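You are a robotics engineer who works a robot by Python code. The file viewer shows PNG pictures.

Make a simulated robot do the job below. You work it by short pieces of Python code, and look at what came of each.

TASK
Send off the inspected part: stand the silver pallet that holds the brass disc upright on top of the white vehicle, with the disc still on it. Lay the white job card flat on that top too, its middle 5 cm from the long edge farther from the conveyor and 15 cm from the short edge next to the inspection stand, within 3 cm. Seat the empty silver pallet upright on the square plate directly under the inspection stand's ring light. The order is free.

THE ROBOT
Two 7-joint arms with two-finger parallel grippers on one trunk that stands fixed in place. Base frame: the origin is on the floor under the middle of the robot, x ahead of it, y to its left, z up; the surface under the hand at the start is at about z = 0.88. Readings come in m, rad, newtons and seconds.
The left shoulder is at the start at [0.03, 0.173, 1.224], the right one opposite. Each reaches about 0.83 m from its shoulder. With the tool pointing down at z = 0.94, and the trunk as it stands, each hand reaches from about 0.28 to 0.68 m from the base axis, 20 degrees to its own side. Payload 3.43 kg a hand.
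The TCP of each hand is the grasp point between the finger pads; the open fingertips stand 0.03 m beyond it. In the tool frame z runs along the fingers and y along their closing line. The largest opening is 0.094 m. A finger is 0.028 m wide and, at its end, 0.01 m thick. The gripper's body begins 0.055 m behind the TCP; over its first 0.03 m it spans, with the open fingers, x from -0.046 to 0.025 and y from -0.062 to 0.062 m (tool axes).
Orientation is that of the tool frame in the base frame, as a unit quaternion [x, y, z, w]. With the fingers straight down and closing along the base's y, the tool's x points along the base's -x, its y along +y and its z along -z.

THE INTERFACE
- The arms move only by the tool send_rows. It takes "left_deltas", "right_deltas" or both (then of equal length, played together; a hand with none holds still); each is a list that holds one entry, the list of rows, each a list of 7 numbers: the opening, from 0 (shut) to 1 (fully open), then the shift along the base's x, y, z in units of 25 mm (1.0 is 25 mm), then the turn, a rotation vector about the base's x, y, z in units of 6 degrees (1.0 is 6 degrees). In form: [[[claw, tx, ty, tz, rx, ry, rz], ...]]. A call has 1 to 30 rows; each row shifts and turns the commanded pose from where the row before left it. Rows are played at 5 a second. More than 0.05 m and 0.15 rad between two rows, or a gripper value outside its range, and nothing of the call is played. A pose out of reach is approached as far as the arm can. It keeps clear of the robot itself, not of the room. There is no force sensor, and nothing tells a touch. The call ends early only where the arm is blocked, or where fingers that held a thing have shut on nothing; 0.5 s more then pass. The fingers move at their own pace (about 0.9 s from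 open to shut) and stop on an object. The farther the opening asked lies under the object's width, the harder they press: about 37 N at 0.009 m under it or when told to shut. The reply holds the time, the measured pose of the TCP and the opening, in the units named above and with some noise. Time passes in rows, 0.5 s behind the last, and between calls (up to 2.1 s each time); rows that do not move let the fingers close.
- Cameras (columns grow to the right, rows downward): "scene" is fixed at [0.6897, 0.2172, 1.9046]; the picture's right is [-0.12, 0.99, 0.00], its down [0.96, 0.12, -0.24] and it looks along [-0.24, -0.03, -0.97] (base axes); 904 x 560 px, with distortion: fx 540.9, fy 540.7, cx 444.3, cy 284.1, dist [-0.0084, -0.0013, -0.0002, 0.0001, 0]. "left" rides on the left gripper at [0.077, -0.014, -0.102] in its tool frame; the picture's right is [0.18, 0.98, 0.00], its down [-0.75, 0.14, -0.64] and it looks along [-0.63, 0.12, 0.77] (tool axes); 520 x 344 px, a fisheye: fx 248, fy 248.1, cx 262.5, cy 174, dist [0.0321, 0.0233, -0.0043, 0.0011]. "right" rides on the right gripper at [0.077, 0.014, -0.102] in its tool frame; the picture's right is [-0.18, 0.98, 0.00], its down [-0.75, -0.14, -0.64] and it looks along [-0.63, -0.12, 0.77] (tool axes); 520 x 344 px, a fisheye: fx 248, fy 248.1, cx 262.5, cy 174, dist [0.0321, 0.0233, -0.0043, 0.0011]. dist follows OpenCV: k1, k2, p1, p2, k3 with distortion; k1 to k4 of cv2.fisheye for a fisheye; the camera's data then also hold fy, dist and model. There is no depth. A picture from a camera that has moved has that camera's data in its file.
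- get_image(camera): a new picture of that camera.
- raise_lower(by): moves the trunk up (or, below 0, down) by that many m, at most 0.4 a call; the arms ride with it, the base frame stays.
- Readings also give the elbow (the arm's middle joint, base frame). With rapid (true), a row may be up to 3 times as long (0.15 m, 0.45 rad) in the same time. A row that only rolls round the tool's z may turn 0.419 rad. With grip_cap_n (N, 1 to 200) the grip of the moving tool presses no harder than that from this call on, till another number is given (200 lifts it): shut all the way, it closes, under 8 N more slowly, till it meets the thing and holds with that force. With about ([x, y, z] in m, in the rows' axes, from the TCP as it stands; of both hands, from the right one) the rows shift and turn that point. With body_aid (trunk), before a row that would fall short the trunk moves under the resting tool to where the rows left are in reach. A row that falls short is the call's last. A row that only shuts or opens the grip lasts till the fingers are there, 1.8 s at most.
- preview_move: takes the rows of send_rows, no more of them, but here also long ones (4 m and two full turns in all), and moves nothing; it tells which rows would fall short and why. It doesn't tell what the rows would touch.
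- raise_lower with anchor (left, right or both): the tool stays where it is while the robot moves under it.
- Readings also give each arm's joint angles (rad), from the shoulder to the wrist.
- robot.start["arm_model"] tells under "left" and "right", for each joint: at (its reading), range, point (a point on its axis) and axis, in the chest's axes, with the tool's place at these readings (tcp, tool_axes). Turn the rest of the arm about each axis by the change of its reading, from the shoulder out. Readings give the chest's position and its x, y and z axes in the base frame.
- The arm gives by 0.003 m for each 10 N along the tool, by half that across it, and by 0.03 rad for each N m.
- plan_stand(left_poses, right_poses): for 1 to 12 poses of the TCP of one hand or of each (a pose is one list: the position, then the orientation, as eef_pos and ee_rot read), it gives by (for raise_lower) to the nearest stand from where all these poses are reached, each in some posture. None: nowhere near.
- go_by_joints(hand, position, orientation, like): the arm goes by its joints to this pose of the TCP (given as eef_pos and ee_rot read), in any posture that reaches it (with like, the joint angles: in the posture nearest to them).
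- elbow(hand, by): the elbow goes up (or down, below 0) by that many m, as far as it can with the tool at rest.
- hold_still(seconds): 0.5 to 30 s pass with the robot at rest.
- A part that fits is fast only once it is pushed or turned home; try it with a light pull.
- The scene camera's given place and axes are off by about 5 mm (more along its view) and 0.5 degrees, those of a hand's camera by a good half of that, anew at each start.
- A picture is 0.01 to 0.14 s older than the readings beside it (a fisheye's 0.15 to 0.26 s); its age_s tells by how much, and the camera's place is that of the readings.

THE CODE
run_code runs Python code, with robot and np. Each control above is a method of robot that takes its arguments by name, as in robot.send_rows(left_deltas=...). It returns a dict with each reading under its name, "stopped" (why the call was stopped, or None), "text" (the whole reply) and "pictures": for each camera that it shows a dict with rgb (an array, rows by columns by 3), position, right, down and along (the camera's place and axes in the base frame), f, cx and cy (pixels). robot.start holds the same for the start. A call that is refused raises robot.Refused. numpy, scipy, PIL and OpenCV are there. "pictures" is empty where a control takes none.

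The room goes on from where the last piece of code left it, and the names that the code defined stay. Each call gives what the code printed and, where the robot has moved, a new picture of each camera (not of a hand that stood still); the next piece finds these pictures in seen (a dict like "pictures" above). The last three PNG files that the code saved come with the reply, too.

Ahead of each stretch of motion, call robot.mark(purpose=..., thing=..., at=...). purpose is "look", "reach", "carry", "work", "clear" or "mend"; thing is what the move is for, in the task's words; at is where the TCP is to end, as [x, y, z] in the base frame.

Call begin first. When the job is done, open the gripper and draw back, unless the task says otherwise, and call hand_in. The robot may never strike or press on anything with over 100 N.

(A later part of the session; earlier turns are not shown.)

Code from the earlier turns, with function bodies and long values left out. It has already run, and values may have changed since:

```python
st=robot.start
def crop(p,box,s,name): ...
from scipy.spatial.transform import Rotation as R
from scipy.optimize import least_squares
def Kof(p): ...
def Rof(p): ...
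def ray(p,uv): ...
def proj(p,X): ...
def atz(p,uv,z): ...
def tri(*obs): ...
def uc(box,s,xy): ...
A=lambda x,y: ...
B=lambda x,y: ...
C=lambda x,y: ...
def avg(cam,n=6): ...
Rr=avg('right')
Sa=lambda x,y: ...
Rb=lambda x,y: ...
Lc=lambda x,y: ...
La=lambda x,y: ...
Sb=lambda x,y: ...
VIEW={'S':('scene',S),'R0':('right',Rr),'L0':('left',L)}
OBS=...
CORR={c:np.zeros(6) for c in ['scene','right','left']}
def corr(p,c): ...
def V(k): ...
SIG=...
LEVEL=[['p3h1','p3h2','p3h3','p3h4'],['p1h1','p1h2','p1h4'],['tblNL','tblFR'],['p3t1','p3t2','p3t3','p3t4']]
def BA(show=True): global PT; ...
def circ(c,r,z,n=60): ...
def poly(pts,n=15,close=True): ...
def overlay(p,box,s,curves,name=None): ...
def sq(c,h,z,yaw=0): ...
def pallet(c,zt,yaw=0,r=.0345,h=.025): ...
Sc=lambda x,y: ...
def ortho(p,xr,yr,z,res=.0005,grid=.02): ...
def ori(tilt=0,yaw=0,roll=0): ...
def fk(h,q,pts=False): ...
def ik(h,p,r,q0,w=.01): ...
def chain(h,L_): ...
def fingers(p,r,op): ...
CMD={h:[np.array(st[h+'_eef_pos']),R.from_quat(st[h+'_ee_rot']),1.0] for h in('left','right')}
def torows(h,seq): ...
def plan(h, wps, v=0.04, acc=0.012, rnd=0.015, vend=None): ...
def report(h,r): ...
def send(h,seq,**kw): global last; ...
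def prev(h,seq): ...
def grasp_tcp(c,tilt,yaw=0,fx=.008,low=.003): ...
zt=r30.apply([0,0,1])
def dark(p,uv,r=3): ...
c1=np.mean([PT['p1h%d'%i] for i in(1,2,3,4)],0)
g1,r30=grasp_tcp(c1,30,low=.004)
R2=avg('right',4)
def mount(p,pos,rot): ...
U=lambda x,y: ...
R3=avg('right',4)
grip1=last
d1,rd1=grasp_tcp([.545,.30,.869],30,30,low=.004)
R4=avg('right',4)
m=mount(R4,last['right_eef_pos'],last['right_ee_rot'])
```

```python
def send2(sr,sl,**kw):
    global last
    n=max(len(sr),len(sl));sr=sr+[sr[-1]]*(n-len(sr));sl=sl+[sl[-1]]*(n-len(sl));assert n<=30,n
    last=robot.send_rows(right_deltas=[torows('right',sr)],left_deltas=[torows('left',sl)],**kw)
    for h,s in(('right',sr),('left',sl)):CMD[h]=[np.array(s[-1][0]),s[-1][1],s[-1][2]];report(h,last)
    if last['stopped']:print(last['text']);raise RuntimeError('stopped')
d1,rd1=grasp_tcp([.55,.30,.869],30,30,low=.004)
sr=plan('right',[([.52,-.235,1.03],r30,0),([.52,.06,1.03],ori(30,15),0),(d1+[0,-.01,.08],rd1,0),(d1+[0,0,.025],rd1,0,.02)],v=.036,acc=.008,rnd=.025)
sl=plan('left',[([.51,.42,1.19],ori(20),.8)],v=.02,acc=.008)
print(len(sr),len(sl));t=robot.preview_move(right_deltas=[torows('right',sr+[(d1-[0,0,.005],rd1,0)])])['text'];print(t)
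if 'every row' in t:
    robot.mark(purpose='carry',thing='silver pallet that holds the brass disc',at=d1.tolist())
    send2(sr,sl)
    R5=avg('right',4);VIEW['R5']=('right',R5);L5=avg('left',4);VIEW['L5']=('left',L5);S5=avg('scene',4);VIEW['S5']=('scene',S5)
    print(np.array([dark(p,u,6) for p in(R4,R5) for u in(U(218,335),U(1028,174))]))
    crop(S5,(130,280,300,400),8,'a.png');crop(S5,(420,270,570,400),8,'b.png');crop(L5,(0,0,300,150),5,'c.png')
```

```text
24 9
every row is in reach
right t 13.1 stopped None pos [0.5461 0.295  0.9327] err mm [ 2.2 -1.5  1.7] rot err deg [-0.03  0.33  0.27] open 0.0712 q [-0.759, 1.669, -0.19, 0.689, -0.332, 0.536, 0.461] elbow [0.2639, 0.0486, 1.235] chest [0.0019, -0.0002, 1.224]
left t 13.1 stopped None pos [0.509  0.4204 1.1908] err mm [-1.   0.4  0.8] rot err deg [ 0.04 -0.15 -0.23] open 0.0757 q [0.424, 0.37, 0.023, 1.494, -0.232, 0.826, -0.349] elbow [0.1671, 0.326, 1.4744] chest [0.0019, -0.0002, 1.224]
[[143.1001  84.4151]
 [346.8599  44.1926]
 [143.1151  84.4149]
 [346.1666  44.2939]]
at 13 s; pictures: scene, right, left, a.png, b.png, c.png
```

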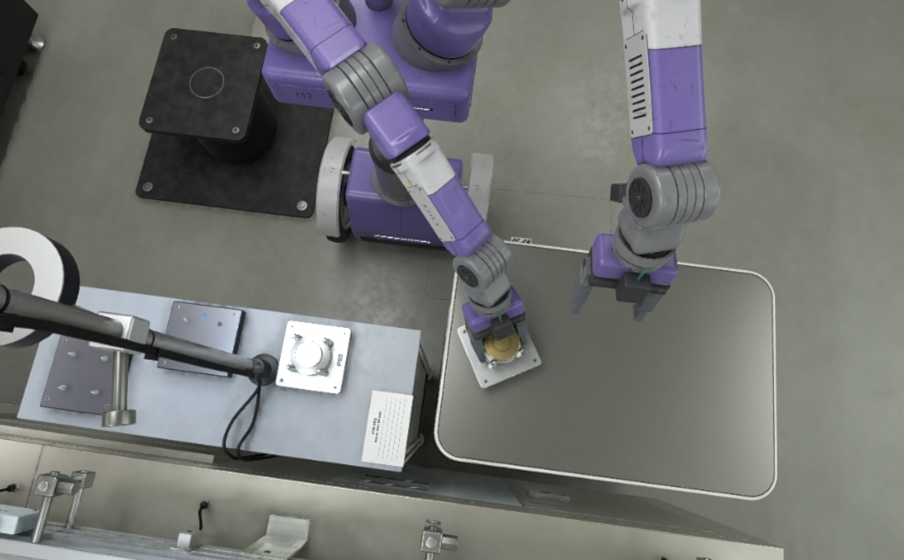

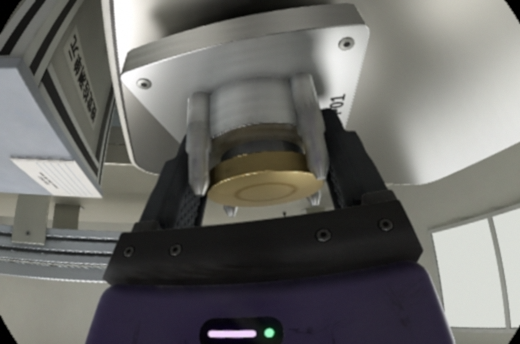

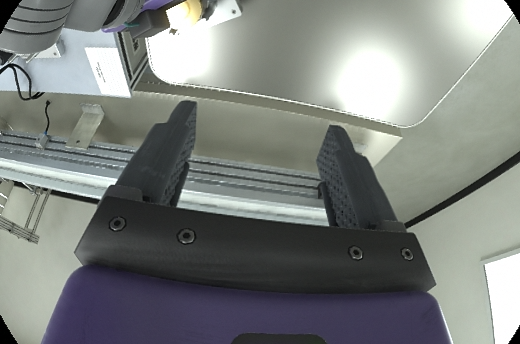

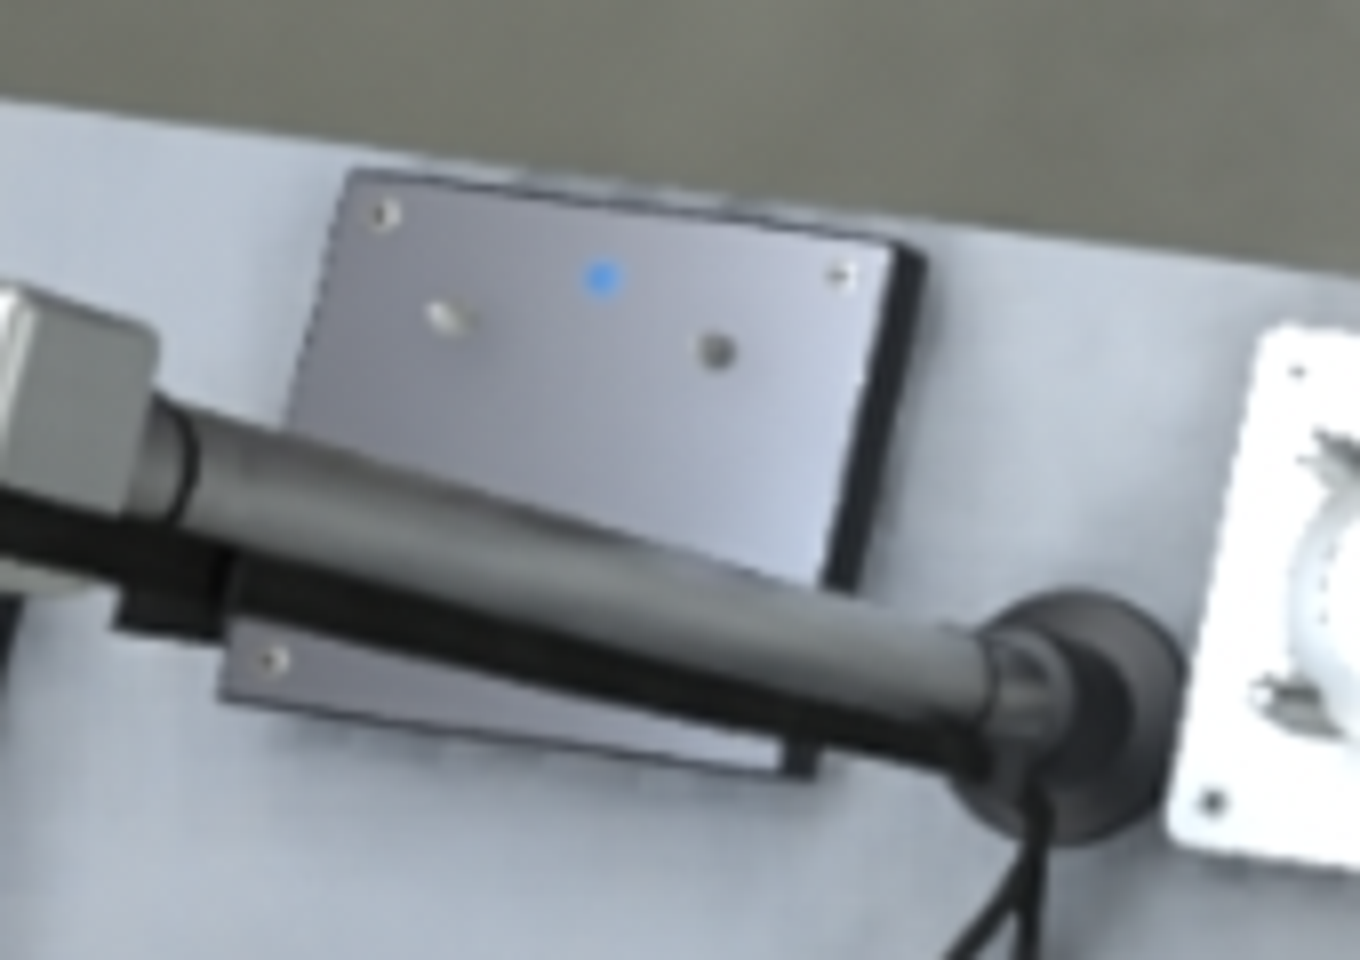

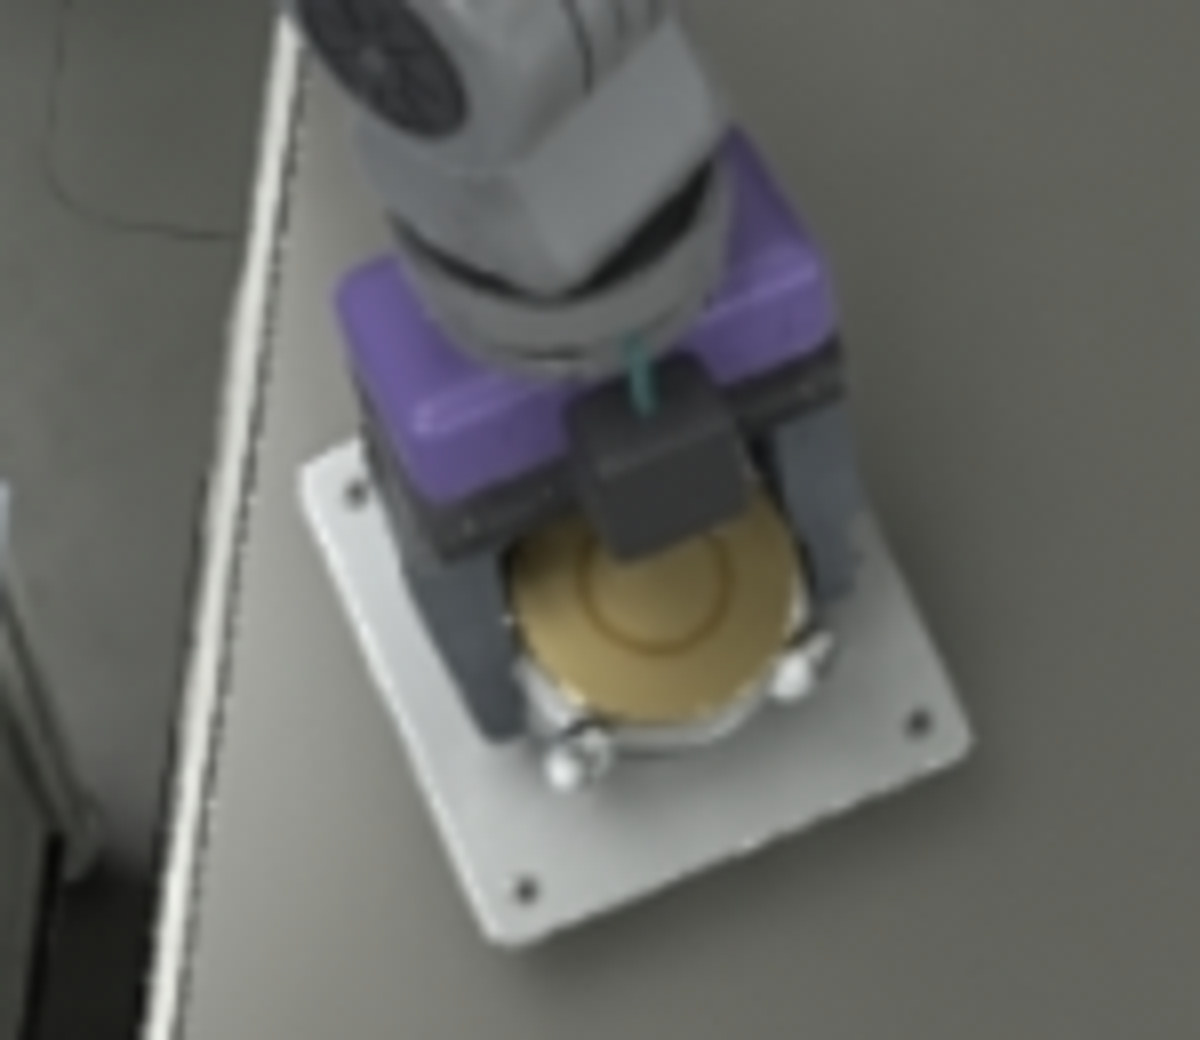

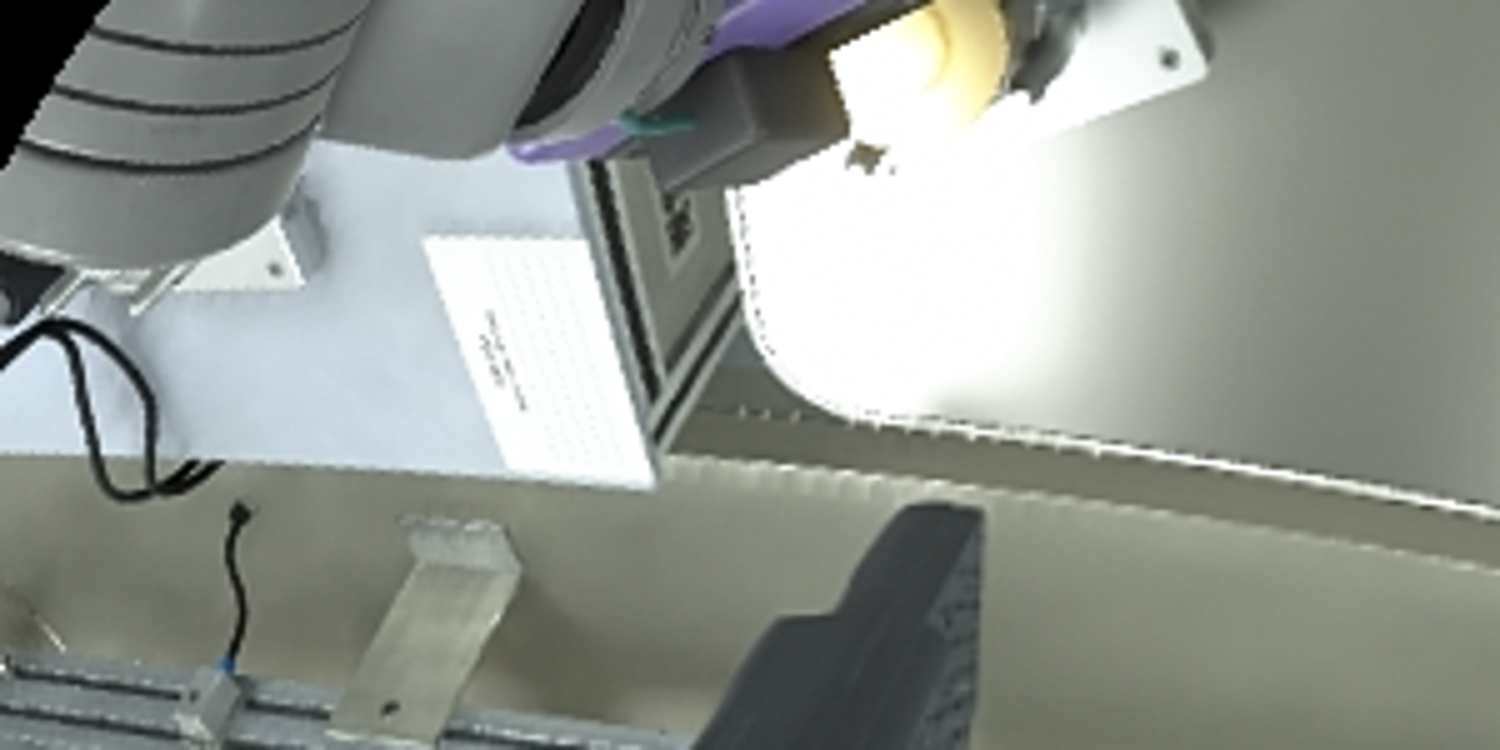

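```python
PV={}
def V(k): return corr(VIEW[k][1],CORR[VIEW[k][0]]+PV.get(k,0))
DIST=[(p+'h%d'%a,p+'h%d'%b,d) for p in('p1','p3') for a,b,d in[(1,2,.1),(1,3,.1),(2,4,.1),(3,4,.1),(1,4,.14142),(2,3,.14142)]]
def BA(show=True):
    global PT
    names=[n for n in OBS if len(OBS[n])>1];cams=list(CORR);used=sorted({k for n in names for k in OBS[n]});hv=[k for k in used if VIEW[k][0]!='scene'];n0=18+6*len(hv)
    x0=np.r_[np.concatenate([CORR[c] for c in cams]),np.concatenate([PV.get(k,np.zeros(6)) for k in hv]),np.concatenate([tri(*[(V(k),uv) for k,uv in OBS[n].items()])[0] for n in names])]
    idx={k:[i for i,n in enumerate(names) if k in OBS[n]] for k in used};uvs={k:np.array([OBS[names[i]][k] for i in idx[k]]) for k in used}
    def f(x,det=False):
        cs={c:x[6*i:6*i+6] for i,c in enumerate(cams)};pv={k:x[18+6*i:24+6*i] for i,k in enumerate(hv)}
        XX=x[n0:].reshape(-1,3);X=dict(zip(names,XX));r=[];D={}
        for k in used:
            e=proj(corr(VIEW[k][1],cs[VIEW[k][0]]+pv.get(k,0)),XX[idx[k]])-uvs[k];r+=list(e.ravel()/.4)
            if det:
                for i,a in zip(idx[k],e):D.setdefault(names[i],{})[k]=np.round(a,1).tolist()
        for c in cams:r+=list(cs[c]/SIG[c])
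        for k in hv:r+=list(pv[k]/[.0006,.0006,.0006,.002,.002,.002])
        for g in LEVEL:
            z=np.array([X[n][2] for n in g if n in X]);r+=list((z-z.mean())/.0003)
        for a,b,d in DIST:r.append((np.linalg.norm(X[a]-X[b])-d)/.0004)
        return (X,D,cs,pv) if det else np.array(r)
    s=least_squares(f,x0,loss='soft_l1',f_scale=2,x_scale=.001);PT,D,cs,pv=f(s.x,True);CORR.update(cs);PV.update(pv)
    for n in names:
        if show is True or (show and any(n.startswith(a) for a in show)):print(n,PT[n],D[n])
    print(CORR)
W=lambda x,y:uc((0,0),5,(x,y))
OBS['cardNR']['L5']=W(422,237);OBS['cardNL']['L5']=W(588,241);OBS['p3h4']['L5']=W(275,268)
OBS['cardFR']={'S':uc((350,380),12,(137,972)),'L5':W(509,470)}
OBS['cardNR']['S']=uc((350,380),12,(270,123));OBS['cardNL']['S']=uc((350,380),12,(760,187))
OBS['tblFL']={'S':uc((350,380),12,(620,1108)),'L5':W(654,490)}
LEVEL=[['p3h1','p3h2','p3h3','p3h4'],['p1h1','p1h2','p1h3','p1h4'],['tblNL','tblFR','tblFL'],['p3t1','p3t2','p3t3','p3t4'],['cardNR','cardNL','cardFR','cardFL']]
BA();print(PV)
print('held hole',tri((V('S5'),uc((420,270),8,(918,722))),(V('L5'),W(1169,58))))
def rrect(x0,x1,y0,y1,r,z):
    o=[]
    for cx,cy,a in[(x1-r,y1-r,0),(x0+r,y1-r,90),(x0+r,y0+r,180),(x1-r,y0+r,270)]:
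        o+=[(cx+r*np.cos(t),cy+r*np.sin(t),z) for t in np.radians(np.linspace(a,a+90,8))]
    return poly(o,30)
crop(R5,(0,0,200,220),6,'a.png');crop(S5,(425,380,505,475),12,'b.png');crop(Rr,(400,60,520,180),9,'c.png')
```

```text
p3h1 [ 0.5676 -0.09    0.898 ] {'L0': [-0.0, 0.1], 'R0': [-0.2, 0.3], 'R1': [0.4, -0.4], 'R2': [-0.4, 0.1], 'S': [0.2, 0.1]}
p3h2 [0.5677 0.0099 0.898 ] {'L0': [0.4, -0.0], 'R0': [-0.0, 0.2], 'R1': [-0.1, 0.0], 'S': [-0.2, -0.2]}
p3h3 [ 0.6678 -0.0902  0.8979] {'R0': [-0.7, 0.4], 'R1': [-0.0, -0.1], 'R2': [1.1, -0.2], 'S': [-0.1, -0.1]}
p3h4 [0.6677 0.0098 0.8979] {'L0': [0.3, 0.2], 'L5': [-0.0, 0.2], 'S': [-0.0, -0.3]}
p3top [ 0.6179 -0.0404  0.9359] {'L0': [0.1, -0.4], 'R0': [0.2, 0.2], 'S': [-0.3, -0.0]}
p3t1 [ 0.5907 -0.0684  0.9519] {'L0': [0.3, 0.0], 'S': [-0.1, -0.1]}
p3t2 [ 0.5899 -0.0123  0.9517] {'L0': [-0.9, 0.5], 'S': [0.5, -0.1]}
p3t3 [ 0.6456 -0.0678  0.952 ] {'L0': [0.2, -0.2], 'R0': [-0.1, -0.1], 'S': [-0.1, 0.2]}
p3t4 [ 0.6454 -0.013   0.9519] {'L0': [-0.2, -0.3], 'S': [0.1, 0.3]}
tblNL [0.5413 0.1504 0.8787] {'L0': [-0.1, 0.2], 'R0': [0.0, -0.1], 'S': [-0.0, 0.0]}
cardNL [0.6643 0.1534 0.8818] {'L5': [-0.2, -0.1], 'R0': [0.1, -0.1], 'S': [0.1, 0.2]}
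cardNR [0.6639 0.0767 0.8818] {'L0': [-0.1, 0.1], 'L5': [-0.1, -0.0], 'S': [0.1, -0.0]}
p1h1 [ 0.5617 -0.3064  0.9199] {'R0': [0.1, -0.1], 'R1': [0.1, 0.3], 'R2': [-0.3, -0.2], 'S': [-0.2, 0.0]}
p1h2 [ 0.5616 -0.2066  0.9199] {'R0': [0.5, -0.3], 'R1': [-0.1, 0.2], 'R2': [-0.0, 0.0], 'S': [0.1, 0.0]}
p1h4 [ 0.6617 -0.2067  0.9198] {'L0': [-0.1, -0.1], 'R0': [0.8, -0.7], 'R1': [-0.9, 0.3], 'R2': [0.3, 0.3]}
tblFR [ 0.7989 -0.5707  0.8788] {'R0': [-0.1, -0.1], 'S': [0.0, 0.1]}
sp1 [ 0.6494 -0.5076  0.9027] {'R0': [-0.8, 0.4], 'R1': [0.3, -0.4], 'S': [-0.0, -0.0]}
p1h3 [ 0.6616 -0.3067  0.9199] {'R1': [0.1, 0.1], 'S': [0.1, -0.0]}
cardFR [0.7908 0.0766 0.8819] {'L5': [-0.0, -0.3], 'S': [-0.0, 0.1]}
tblFL [0.8006 0.1507 0.8787] {'L5': [0.5, 0.2], 'S': [-0.3, -0.2]}
{'scene': array([-0.0001,  0.002 , -0.0001, -0.0035, -0.0024, -0.0022]), 'right': array([-0.0002, -0.0011, -0.0038, -0.0016,  0.0049,  0.0042]), 'left': array([-0.0005,  0.0021,  0.0023, -0.0031,  0.0029, -0.0001])}
{'L0': array([-0.    ,  0.0001,  0.0001, -0.0006,  0.0003,  0.0008]), 'L5': array([-0.    ,  0.0001, -0.    , -0.0002,  0.0004, -0.0009]), 'R0': array([ 0.0003, -0.0001,  0.    ,  0.    , -0.0009,  0.0008]), 'R1': array([-0.0005,  0.0002,  0.0008, -0.0001,  0.0004, -0.0002]), 'R2': array([ 0.0001, -0.0002, -0.0011, -0.0003,  0.0016,  0.0004])}
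held hole (array([0.5711, 0.3693, 0.8898]), [0.0001, 0.0001])
at 13 s; pictures: a.png, b.png, c.png
```

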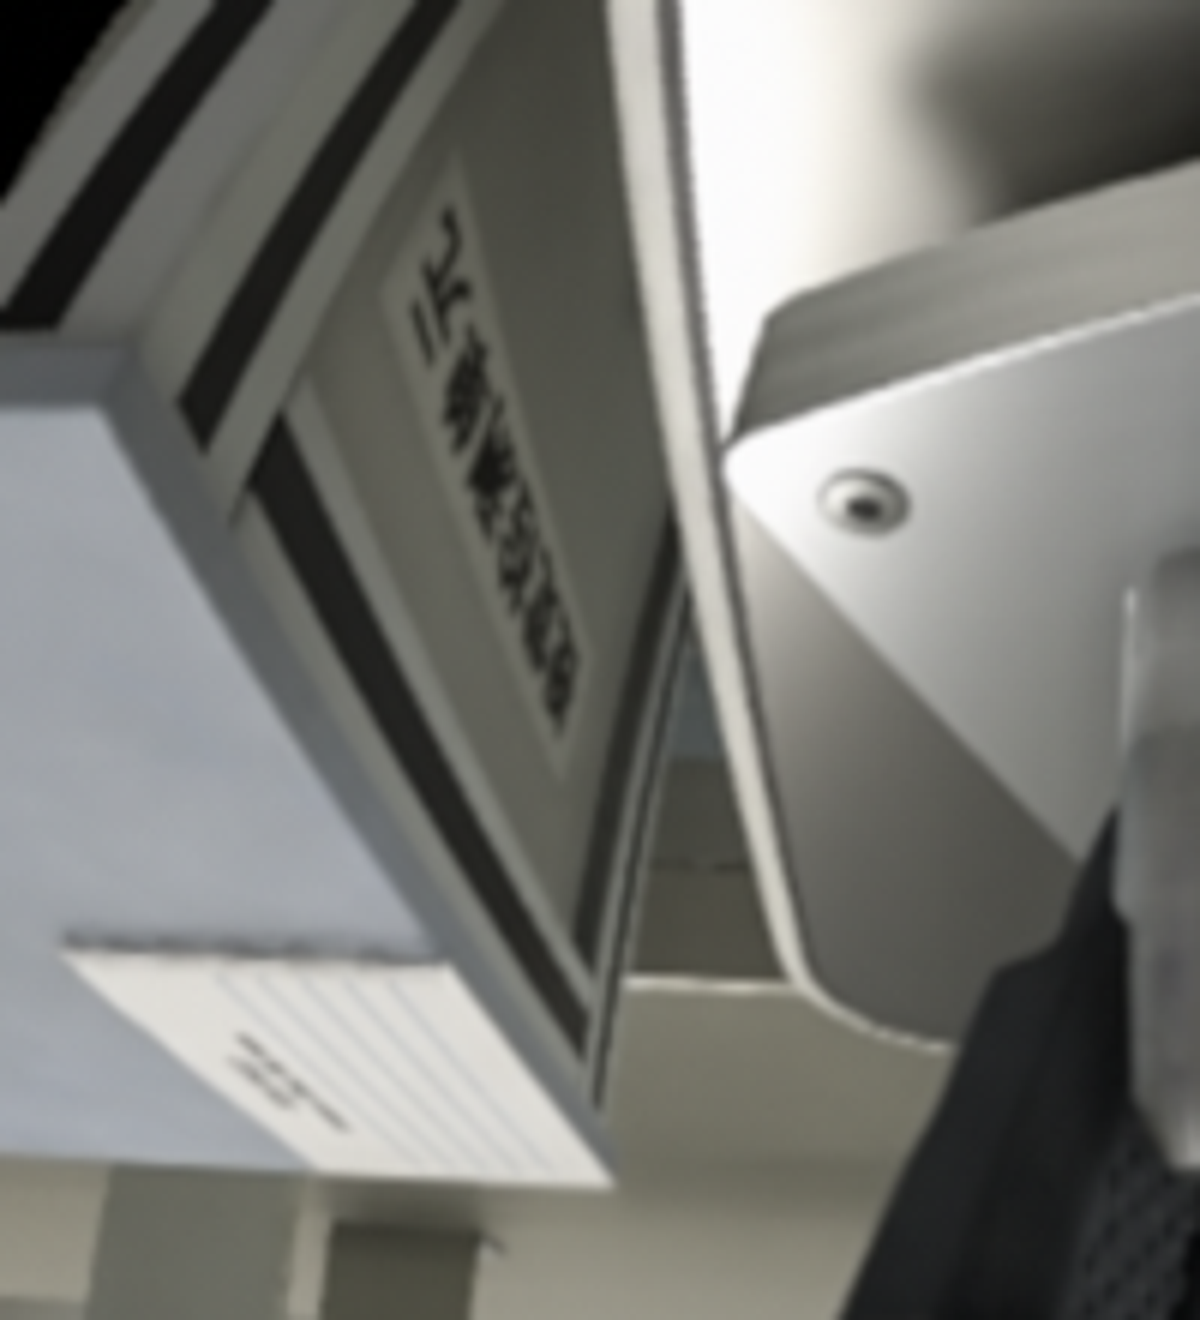

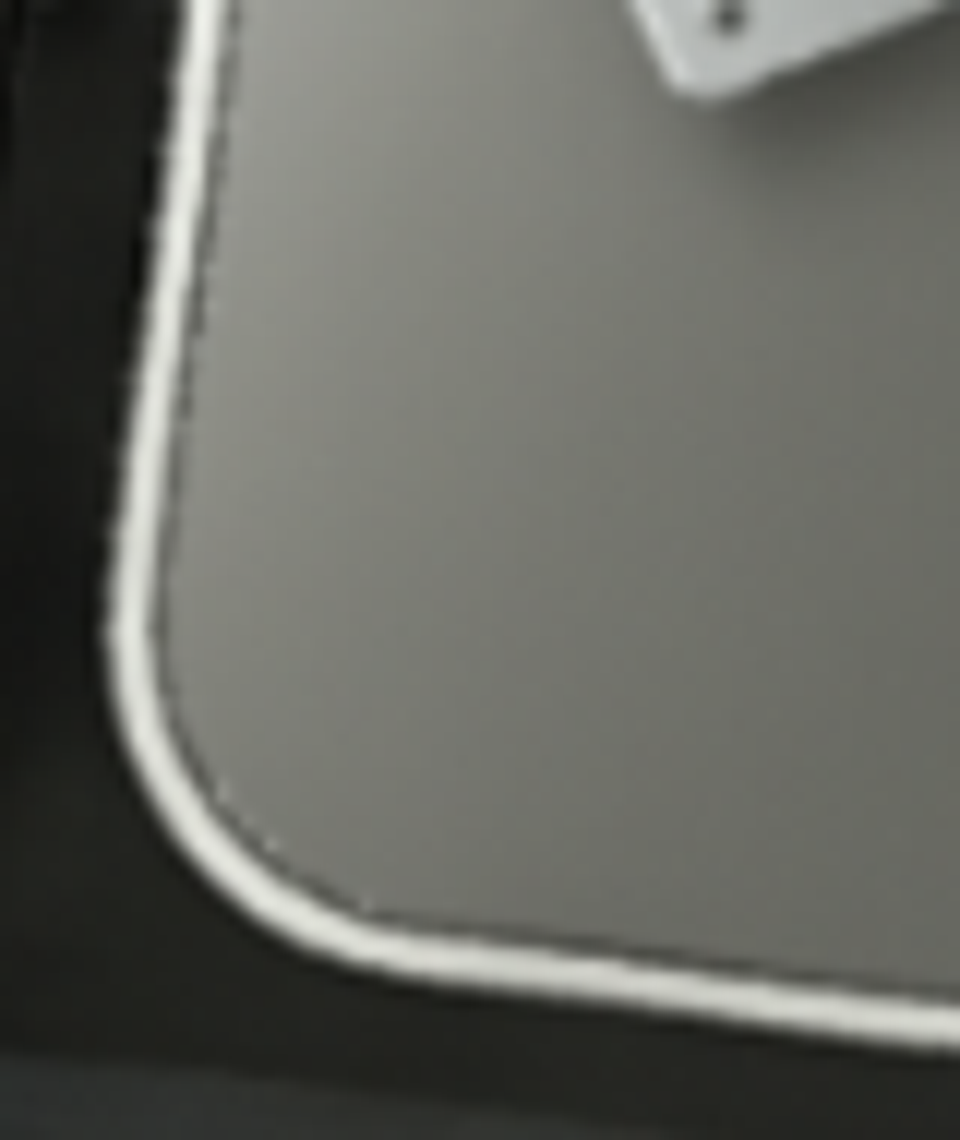

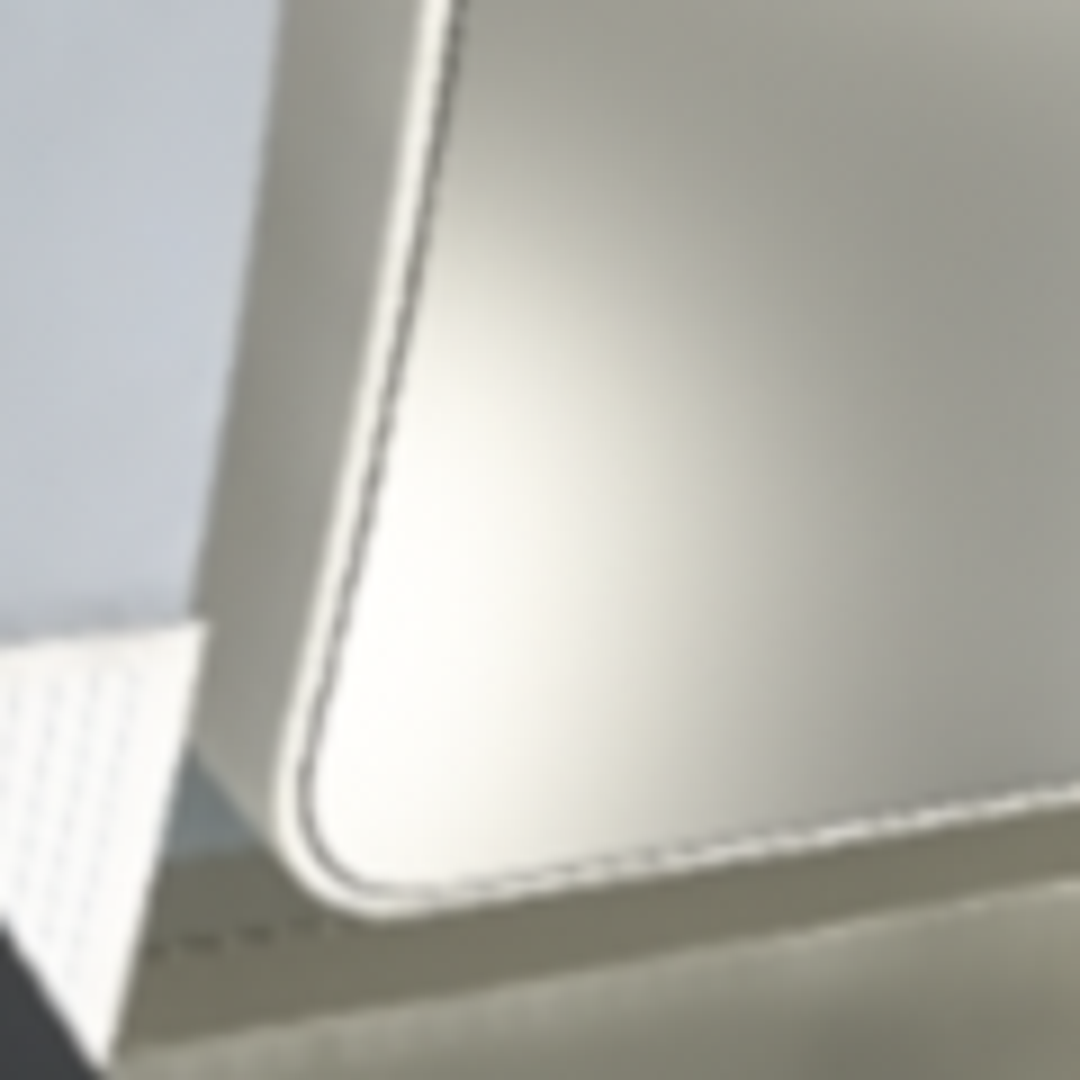

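```python
W6=lambda x,y:uc((0,0),6,(x,y));W8=lambda x,y:uc((420,270),8,(x,y))
OBS['qh1']={'S5':W8(356,492),'R5':W6(863,506)};OBS['qh2']={'R5':U(1028,174)};OBS['qh3']={'S5':W8(526,890)};OBS['qh4']={'S5':W8(918,722),'L5':W(1169,58)}
OBS['tblNL']['R5']=W6(102,404);OBS['cardNR']['R5']=W6(60,952);OBS['cardNL']['R5']=W6(452,966)
print(tri((V('S5'),OBS['qh1']['S5']),(V('R5'),OBS['qh1']['R5'])))
LEVEL.append(['qh1','qh4']);DIST.append(('qh1','qh4',.14142))
BA(['q','tbl','card','p1','p3h'])
# top edge of steel plate, -y side
W9=lambda x,y:uc((400,60),9,(x,y));W12=lambda x,y:uc((425,380),12,(x,y))
for z in(.846,.85,.854,.858):
    print(z,'S',[atz(V('S'),W12(*u),z)[1].round(4) for u in[(232,30),(200,320),(168,620)]],'R5',[atz(V('R5'),W6(*u),z)[1].round(4) for u in[(682,20),(697,220),(718,400),(757,700),(795,900)]],'R0',[atz(V('R0'),W9(*u),z)[1].round(4) for u in[(464,20),(404,400),(335,700)]])
    print('   far S',[atz(V('S'),W12(*u),z)[0].round(4) for u in[(500,928),(900,988)]],'R0',[atz(V('R0'),W9(*u),z)[0].round(4) for u in[(500,877),(1000,797)]],'R5',atz(V('R5'),W6(935,1045),z)[:2])
```

```text
(array([0.5348, 0.2325, 0.8946]), [0.0004, 0.0004])
p3h1 [ 0.5677 -0.0895  0.8981] {'L0': [-0.1, 0.1], 'R0': [-0.2, 0.3], 'R1': [0.4, -0.4], 'R2': [-0.4, 0.1], 'S': [0.2, 0.2]}
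p3h2 [0.5678 0.0105 0.8981] {'L0': [0.4, -0.1], 'R0': [-0.0, 0.2], 'R1': [-0.1, 0.0], 'S': [-0.1, -0.2]}
p3h3 [ 0.6679 -0.0897  0.8979] {'R0': [-0.7, 0.4], 'R1': [-0.0, -0.1], 'R2': [1.1, -0.2], 'S': [-0.1, -0.1]}
p3h4 [0.6678 0.0103 0.898 ] {'L0': [0.3, 0.3], 'L5': [-0.1, 0.1], 'S': [-0.0, -0.2]}
tblNL [0.5412 0.1506 0.8789] {'L0': [-0.1, -0.1], 'R0': [-0.1, -0.2], 'R5': [0.1, 0.1], 'S': [-0.1, -0.1]}
cardNL [0.6642 0.1537 0.8824] {'L5': [-0.3, -0.2], 'R0': [0.2, -0.0], 'R5': [0.0, 0.1], 'S': [0.0, 0.2]}
cardNR [0.6641 0.0778 0.8825] {'L0': [0.2, 0.4], 'L5': [-0.0, 0.1], 'R5': [-0.4, -0.2], 'S': [0.4, 0.2]}
p1h1 [ 0.5618 -0.3058  0.9199] {'R0': [0.1, -0.1], 'R1': [0.1, 0.3], 'R2': [-0.3, -0.2], 'S': [-0.1, -0.0]}
p1h2 [ 0.5618 -0.206   0.9199] {'R0': [0.6, -0.3], 'R1': [-0.1, 0.2], 'R2': [-0.1, 0.0], 'S': [0.1, -0.0]}
p1h4 [ 0.6618 -0.2061  0.9198] {'L0': [-0.2, -0.1], 'R0': [0.8, -0.7], 'R1': [-0.9, 0.3], 'R2': [0.3, 0.2]}
tblFR [ 0.7992 -0.57    0.8789] {'R0': [-0.0, -0.1], 'S': [0.0, 0.0]}
p1h3 [ 0.6617 -0.3062  0.9198] {'R1': [0.1, 0.0], 'S': [0.1, -0.0]}
cardFR [0.7906 0.0772 0.8825] {'L5': [0.0, -0.2], 'S': [-0.0, 0.1]}
tblFL [0.8004 0.1511 0.8789] {'L5': [0.6, 0.1], 'S': [-0.4, -0.2]}
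qh1 [0.5348 0.2325 0.8941] {'R5': [0.1, -0.0], 'S5': [-0.4, 0.1]}
qh4 [0.5708 0.3693 0.8939] {'L5': [-0.2, 0.2], 'S5': [0.2, -0.3]}
{'scene': array([ 0.0007,  0.0018,  0.0004, -0.0036, -0.0029, -0.0029]), 'right': array([ 0.0005, -0.0011, -0.0039, -0.0017,  0.0042,  0.0043]), 'left': array([-0.0008,  0.002 ,  0.0037, -0.0033,  0.0022,  0.0003])}
0.846 S [np.float64(0.2071), np.float64(0.2079), np.float64(0.2089)] R5 [np.float64(0.2055), np.float64(0.2054), np.float64(0.2056), np.float64(0.2045), np.float64(0.2039)] R0 [np.float64(0.2173), np.float64(0.2188), np.float64(0.2185)]
   far S [np.float64(0.7621), np.float64(0.763)] R0 [np.float64(0.7708), np.float64(0.7723)] R5 [0.7835 0.2303]
0.85 S [np.float64(0.2071), np.float64(0.2079), np.float64(0.2089)] R5 [np.float64(0.2067), np.float64(0.2067), np.float64(0.2068), np.float64(0.2058), np.float64(0.2052)] R0 [np.float64(0.214), np.float64(0.2155), np.float64(0.2152)]
   far S [np.float64(0.7618), np.float64(0.7627)] R0 [np.float64(0.7671), np.float64(0.7686)] R5 [0.7732 0.2308]
0.854 S [np.float64(0.2072), np.float64(0.208), np.float64(0.209)] R5 [np.float64(0.208), np.float64(0.208), np.float64(0.2081), np.float64(0.2071), np.float64(0.2065)] R0 [np.float64(0.2107), np.float64(0.2121), np.float64(0.2118)]
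   far S [np.float64(0.7616), np.float64(0.7625)] R0 [np.float64(0.7635), np.float64(0.765)] R5 [0.763  0.2314]
0.858 S [np.float64(0.2072), np.float64(0.208), np.float64(0.209)] R5 [np.float64(0.2093), np.float64(0.2092), np.float64(0.2094), np.float64(0.2084), np.float64(0.2078)] R0 [np.float64(0.2074), np.float64(0.2088), np.float64(0.2085)]
   far S [np.float64(0.7613), np.float64(0.7622)] R0 [np.float64(0.7598), np.float64(0.7613)] R5 [0.7527 0.2319]
at 13 s; pictures: none, as the robot has not moved
```

```python
d1=CMD['right'][0]+[0,.002,-.0225]
robot.mark(purpose='carry',thing='silver pallet that holds the brass disc',at=d1.tolist())
before=last
send('right',plan('right',[(d1+[0,0,.006],rd1,0,.008),(d1,rd1,0,.003)],acc=.004))
R6=avg('right',4);VIEW['R6']=('right',R6)
print(np.array([dark(p,u,6) for p in(R5,R6) for u in(U(218,335),U(1028,174))]))
print(R6['position']-R5['position'],np.array(last['right_eef_pos'])-before['right_eef_pos'],fk('right',last['right_joint angles'])[0]-fk('right',before['right_joint angles'])[0])
crop(R6,(0,0,400,220),4,'a.png');crop(R6,(0,150,120,220),12,'b.png')
```

```text
right t 14.6 stopped None pos [0.5437 0.2977 0.9108] err mm [-0.2 -0.8  2.3] rot err deg [-0.01  0.23  0.26] open 0.0712 q [-0.747, 1.738, -0.194, 0.613, -0.332, 0.541, 0.463] elbow [0.2627, 0.0505, 1.2113] chest [0.0017, -0.0003, 1.2241]
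[[143.1151  84.4149]
 [346.1666  44.2939]
 [143.0044  84.4848]
 [346.2207  44.3994]]
[-0.0007  0.0022 -0.0211] [-0.0024  0.0027 -0.0219] [-0.0001  0.0014 -0.0208]
at 15 s; pictures: scene, right, a.png, b.png
```

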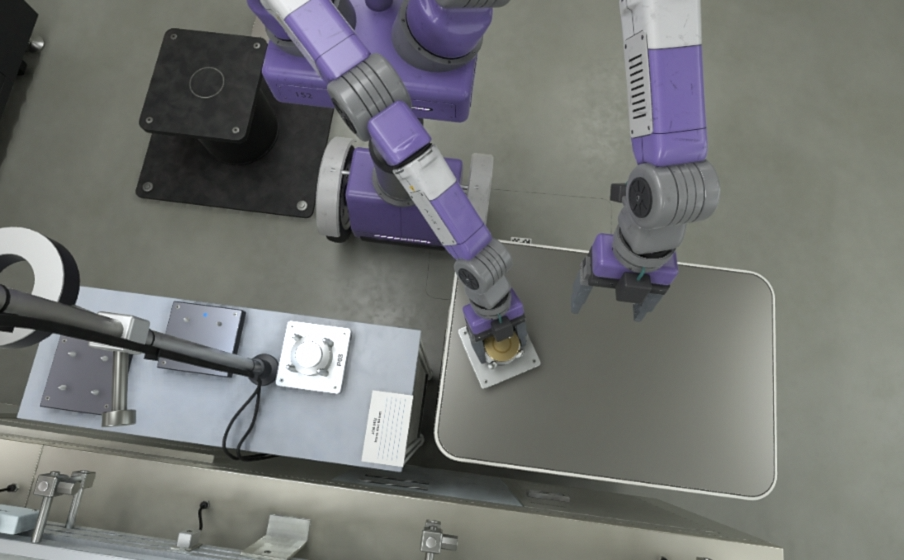

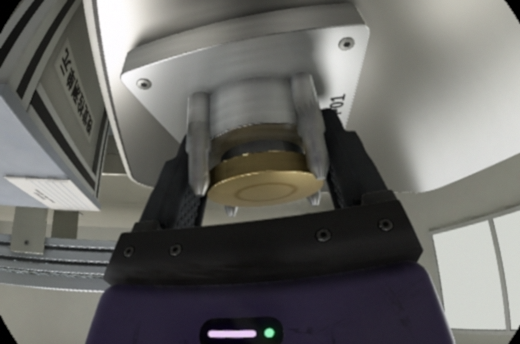

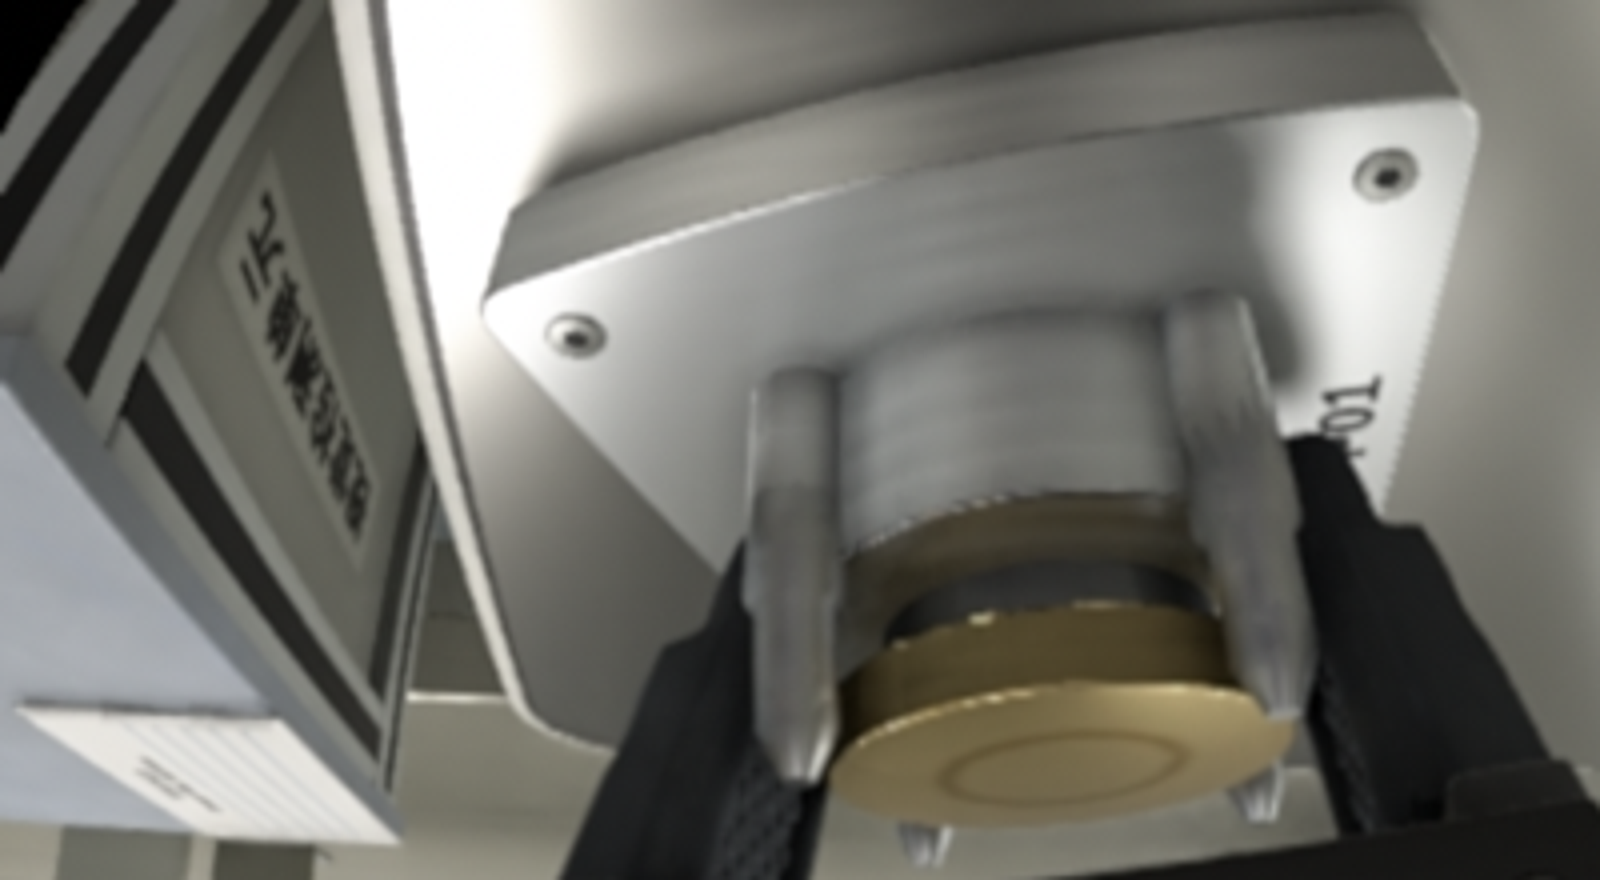

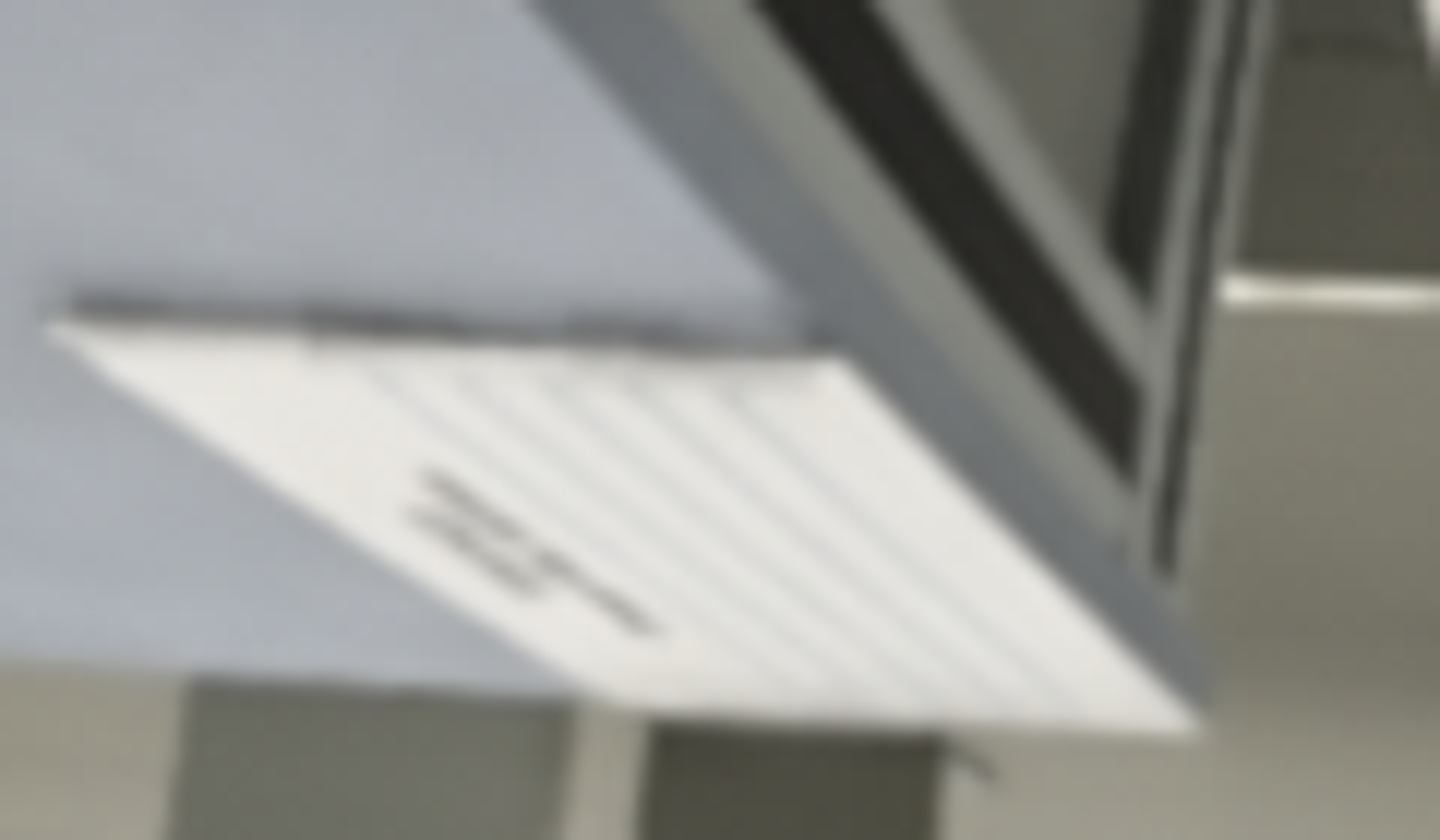

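```python
c1=np.mean([PT['p1h%d'%i] for i in(1,2,3,4)],0);c3=np.mean([PT['p3h%d'%i] for i in(1,2,3,4)],0)
g3=g1+(c3-c1);print(c1,c3,g3)
zd=rd1.apply([0,0,1]);up=d1-.095*zd
robot.mark(purpose='clear',thing='silver pallet that holds the brass disc',at=up.tolist())
send('right',[(d1,rd1,.97)])
R7=avg('right',2);print(np.array([dark(p,u,6) for p in(R6,R7) for u in(U(218,335),U(1028,174))]))
send('right',plan('right',[(up,rd1,.97)],v=.03,acc=.012))
robot.mark(purpose='reach',thing='empty silver pallet',at=g3.tolist())
pre3=g3-.085*zt
send('right',plan('right',[(pre3-.03*zt+[0,.02,0],ori(30,2),.97),(pre3,r30,.97)],v=.04))
R8=avg('right',4);VIEW['R8']=('right',R8);S8=avg('scene',4);VIEW['S8']=('scene',S8)
overlay(V('R8'),(0,0,520,220),3,pallet(c3,c3[2])[:1]+pallet(c1,c1[2])[1:2],'a.png')
```

```text
[ 0.6118 -0.256   0.9199] [ 0.6178 -0.0396  0.898 ] [ 0.6093 -0.0394  0.9347]
right t 16.0 stopped None pos [0.5455 0.2983 0.9093] err mm [ 1.6 -0.2  0.8] rot err deg [0.11 0.03 0.03] open 0.0916 q [-0.747, 1.749, -0.197, 0.6, -0.332, 0.541, 0.469] elbow [0.2651, 0.0523, 1.2095] chest [-0.0002, 0.0005, 1.2235]
[[143.0044  84.4848]
 [346.2207  44.3994]
 [143.2771  87.7567]
 [347.3764  48.075 ]]
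right t 17.5 stopped None pos [0.5031 0.273  0.991 ] err mm [ 0.3 -1.7  0.2] rot err deg [0.22 0.06 0.06] open 0.0916 q [-0.895, 1.368, -0.267, 1.183, -0.335, 0.368, 0.571] elbow [0.2404, 0.0481, 1.3363] chest [-0.0003, 0.0005, 1.2235]
right t 20.2 stopped None pos [ 0.5667 -0.0393  1.0084] err mm [-0.1  0.1  0.1] rot err deg [ 0.14 -0.02 -0.08] open 0.0916 q [-0.665, 1.025, -0.565, 1.733, -0.288, 0.086, 0.628] elbow [0.2729, -0.0671, 1.4119] chest [-0.0003, 0.0005, 1.2235]
at 20 s; pictures: scene, right, a.png
```

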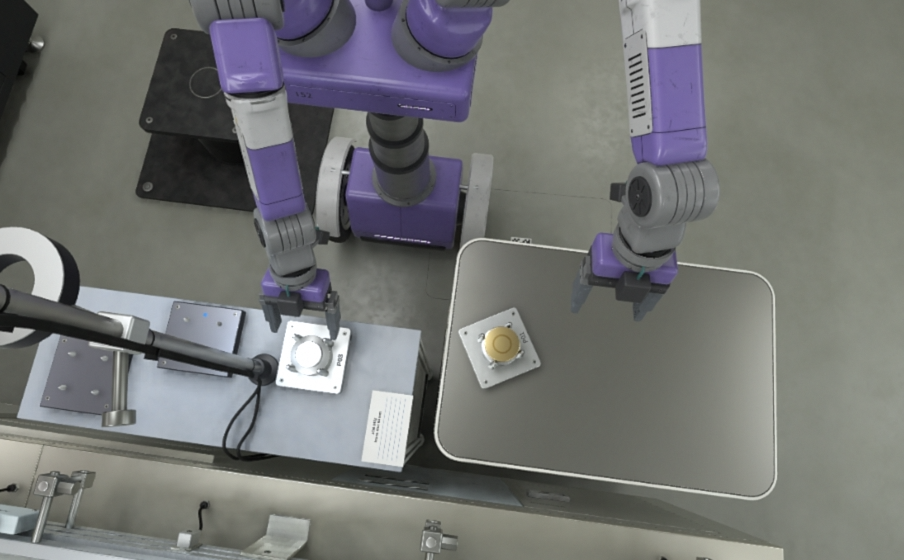

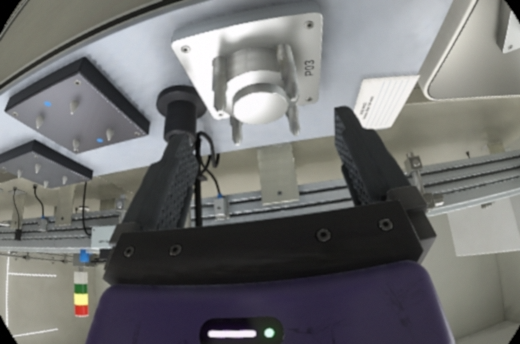

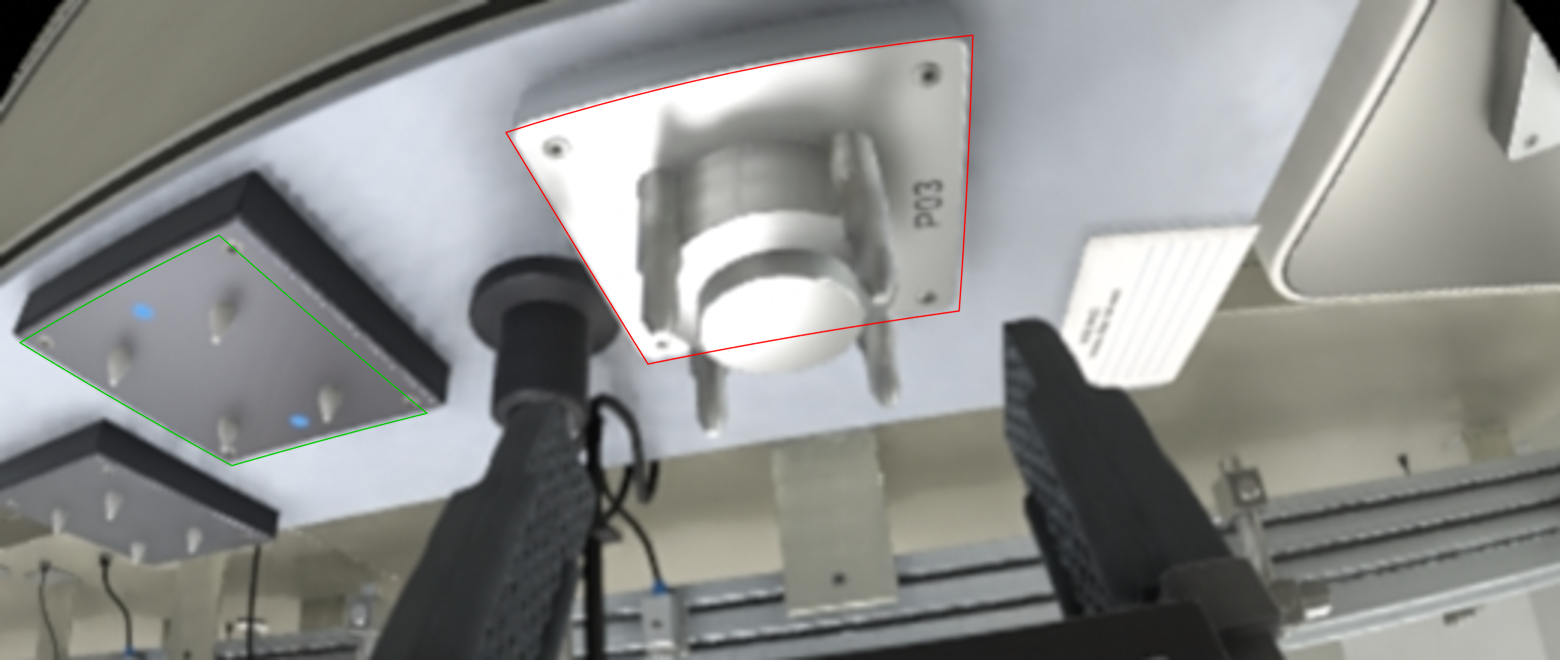

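```python
crop(R8,(0,45,160,165),9,'a.png');crop(R4,(120,0,340,60),7,'b.png');crop(S8,(150,292,255,385),11,'c.png')
```

```text
at 20 s; pictures: a.png, b.png, c.png
```

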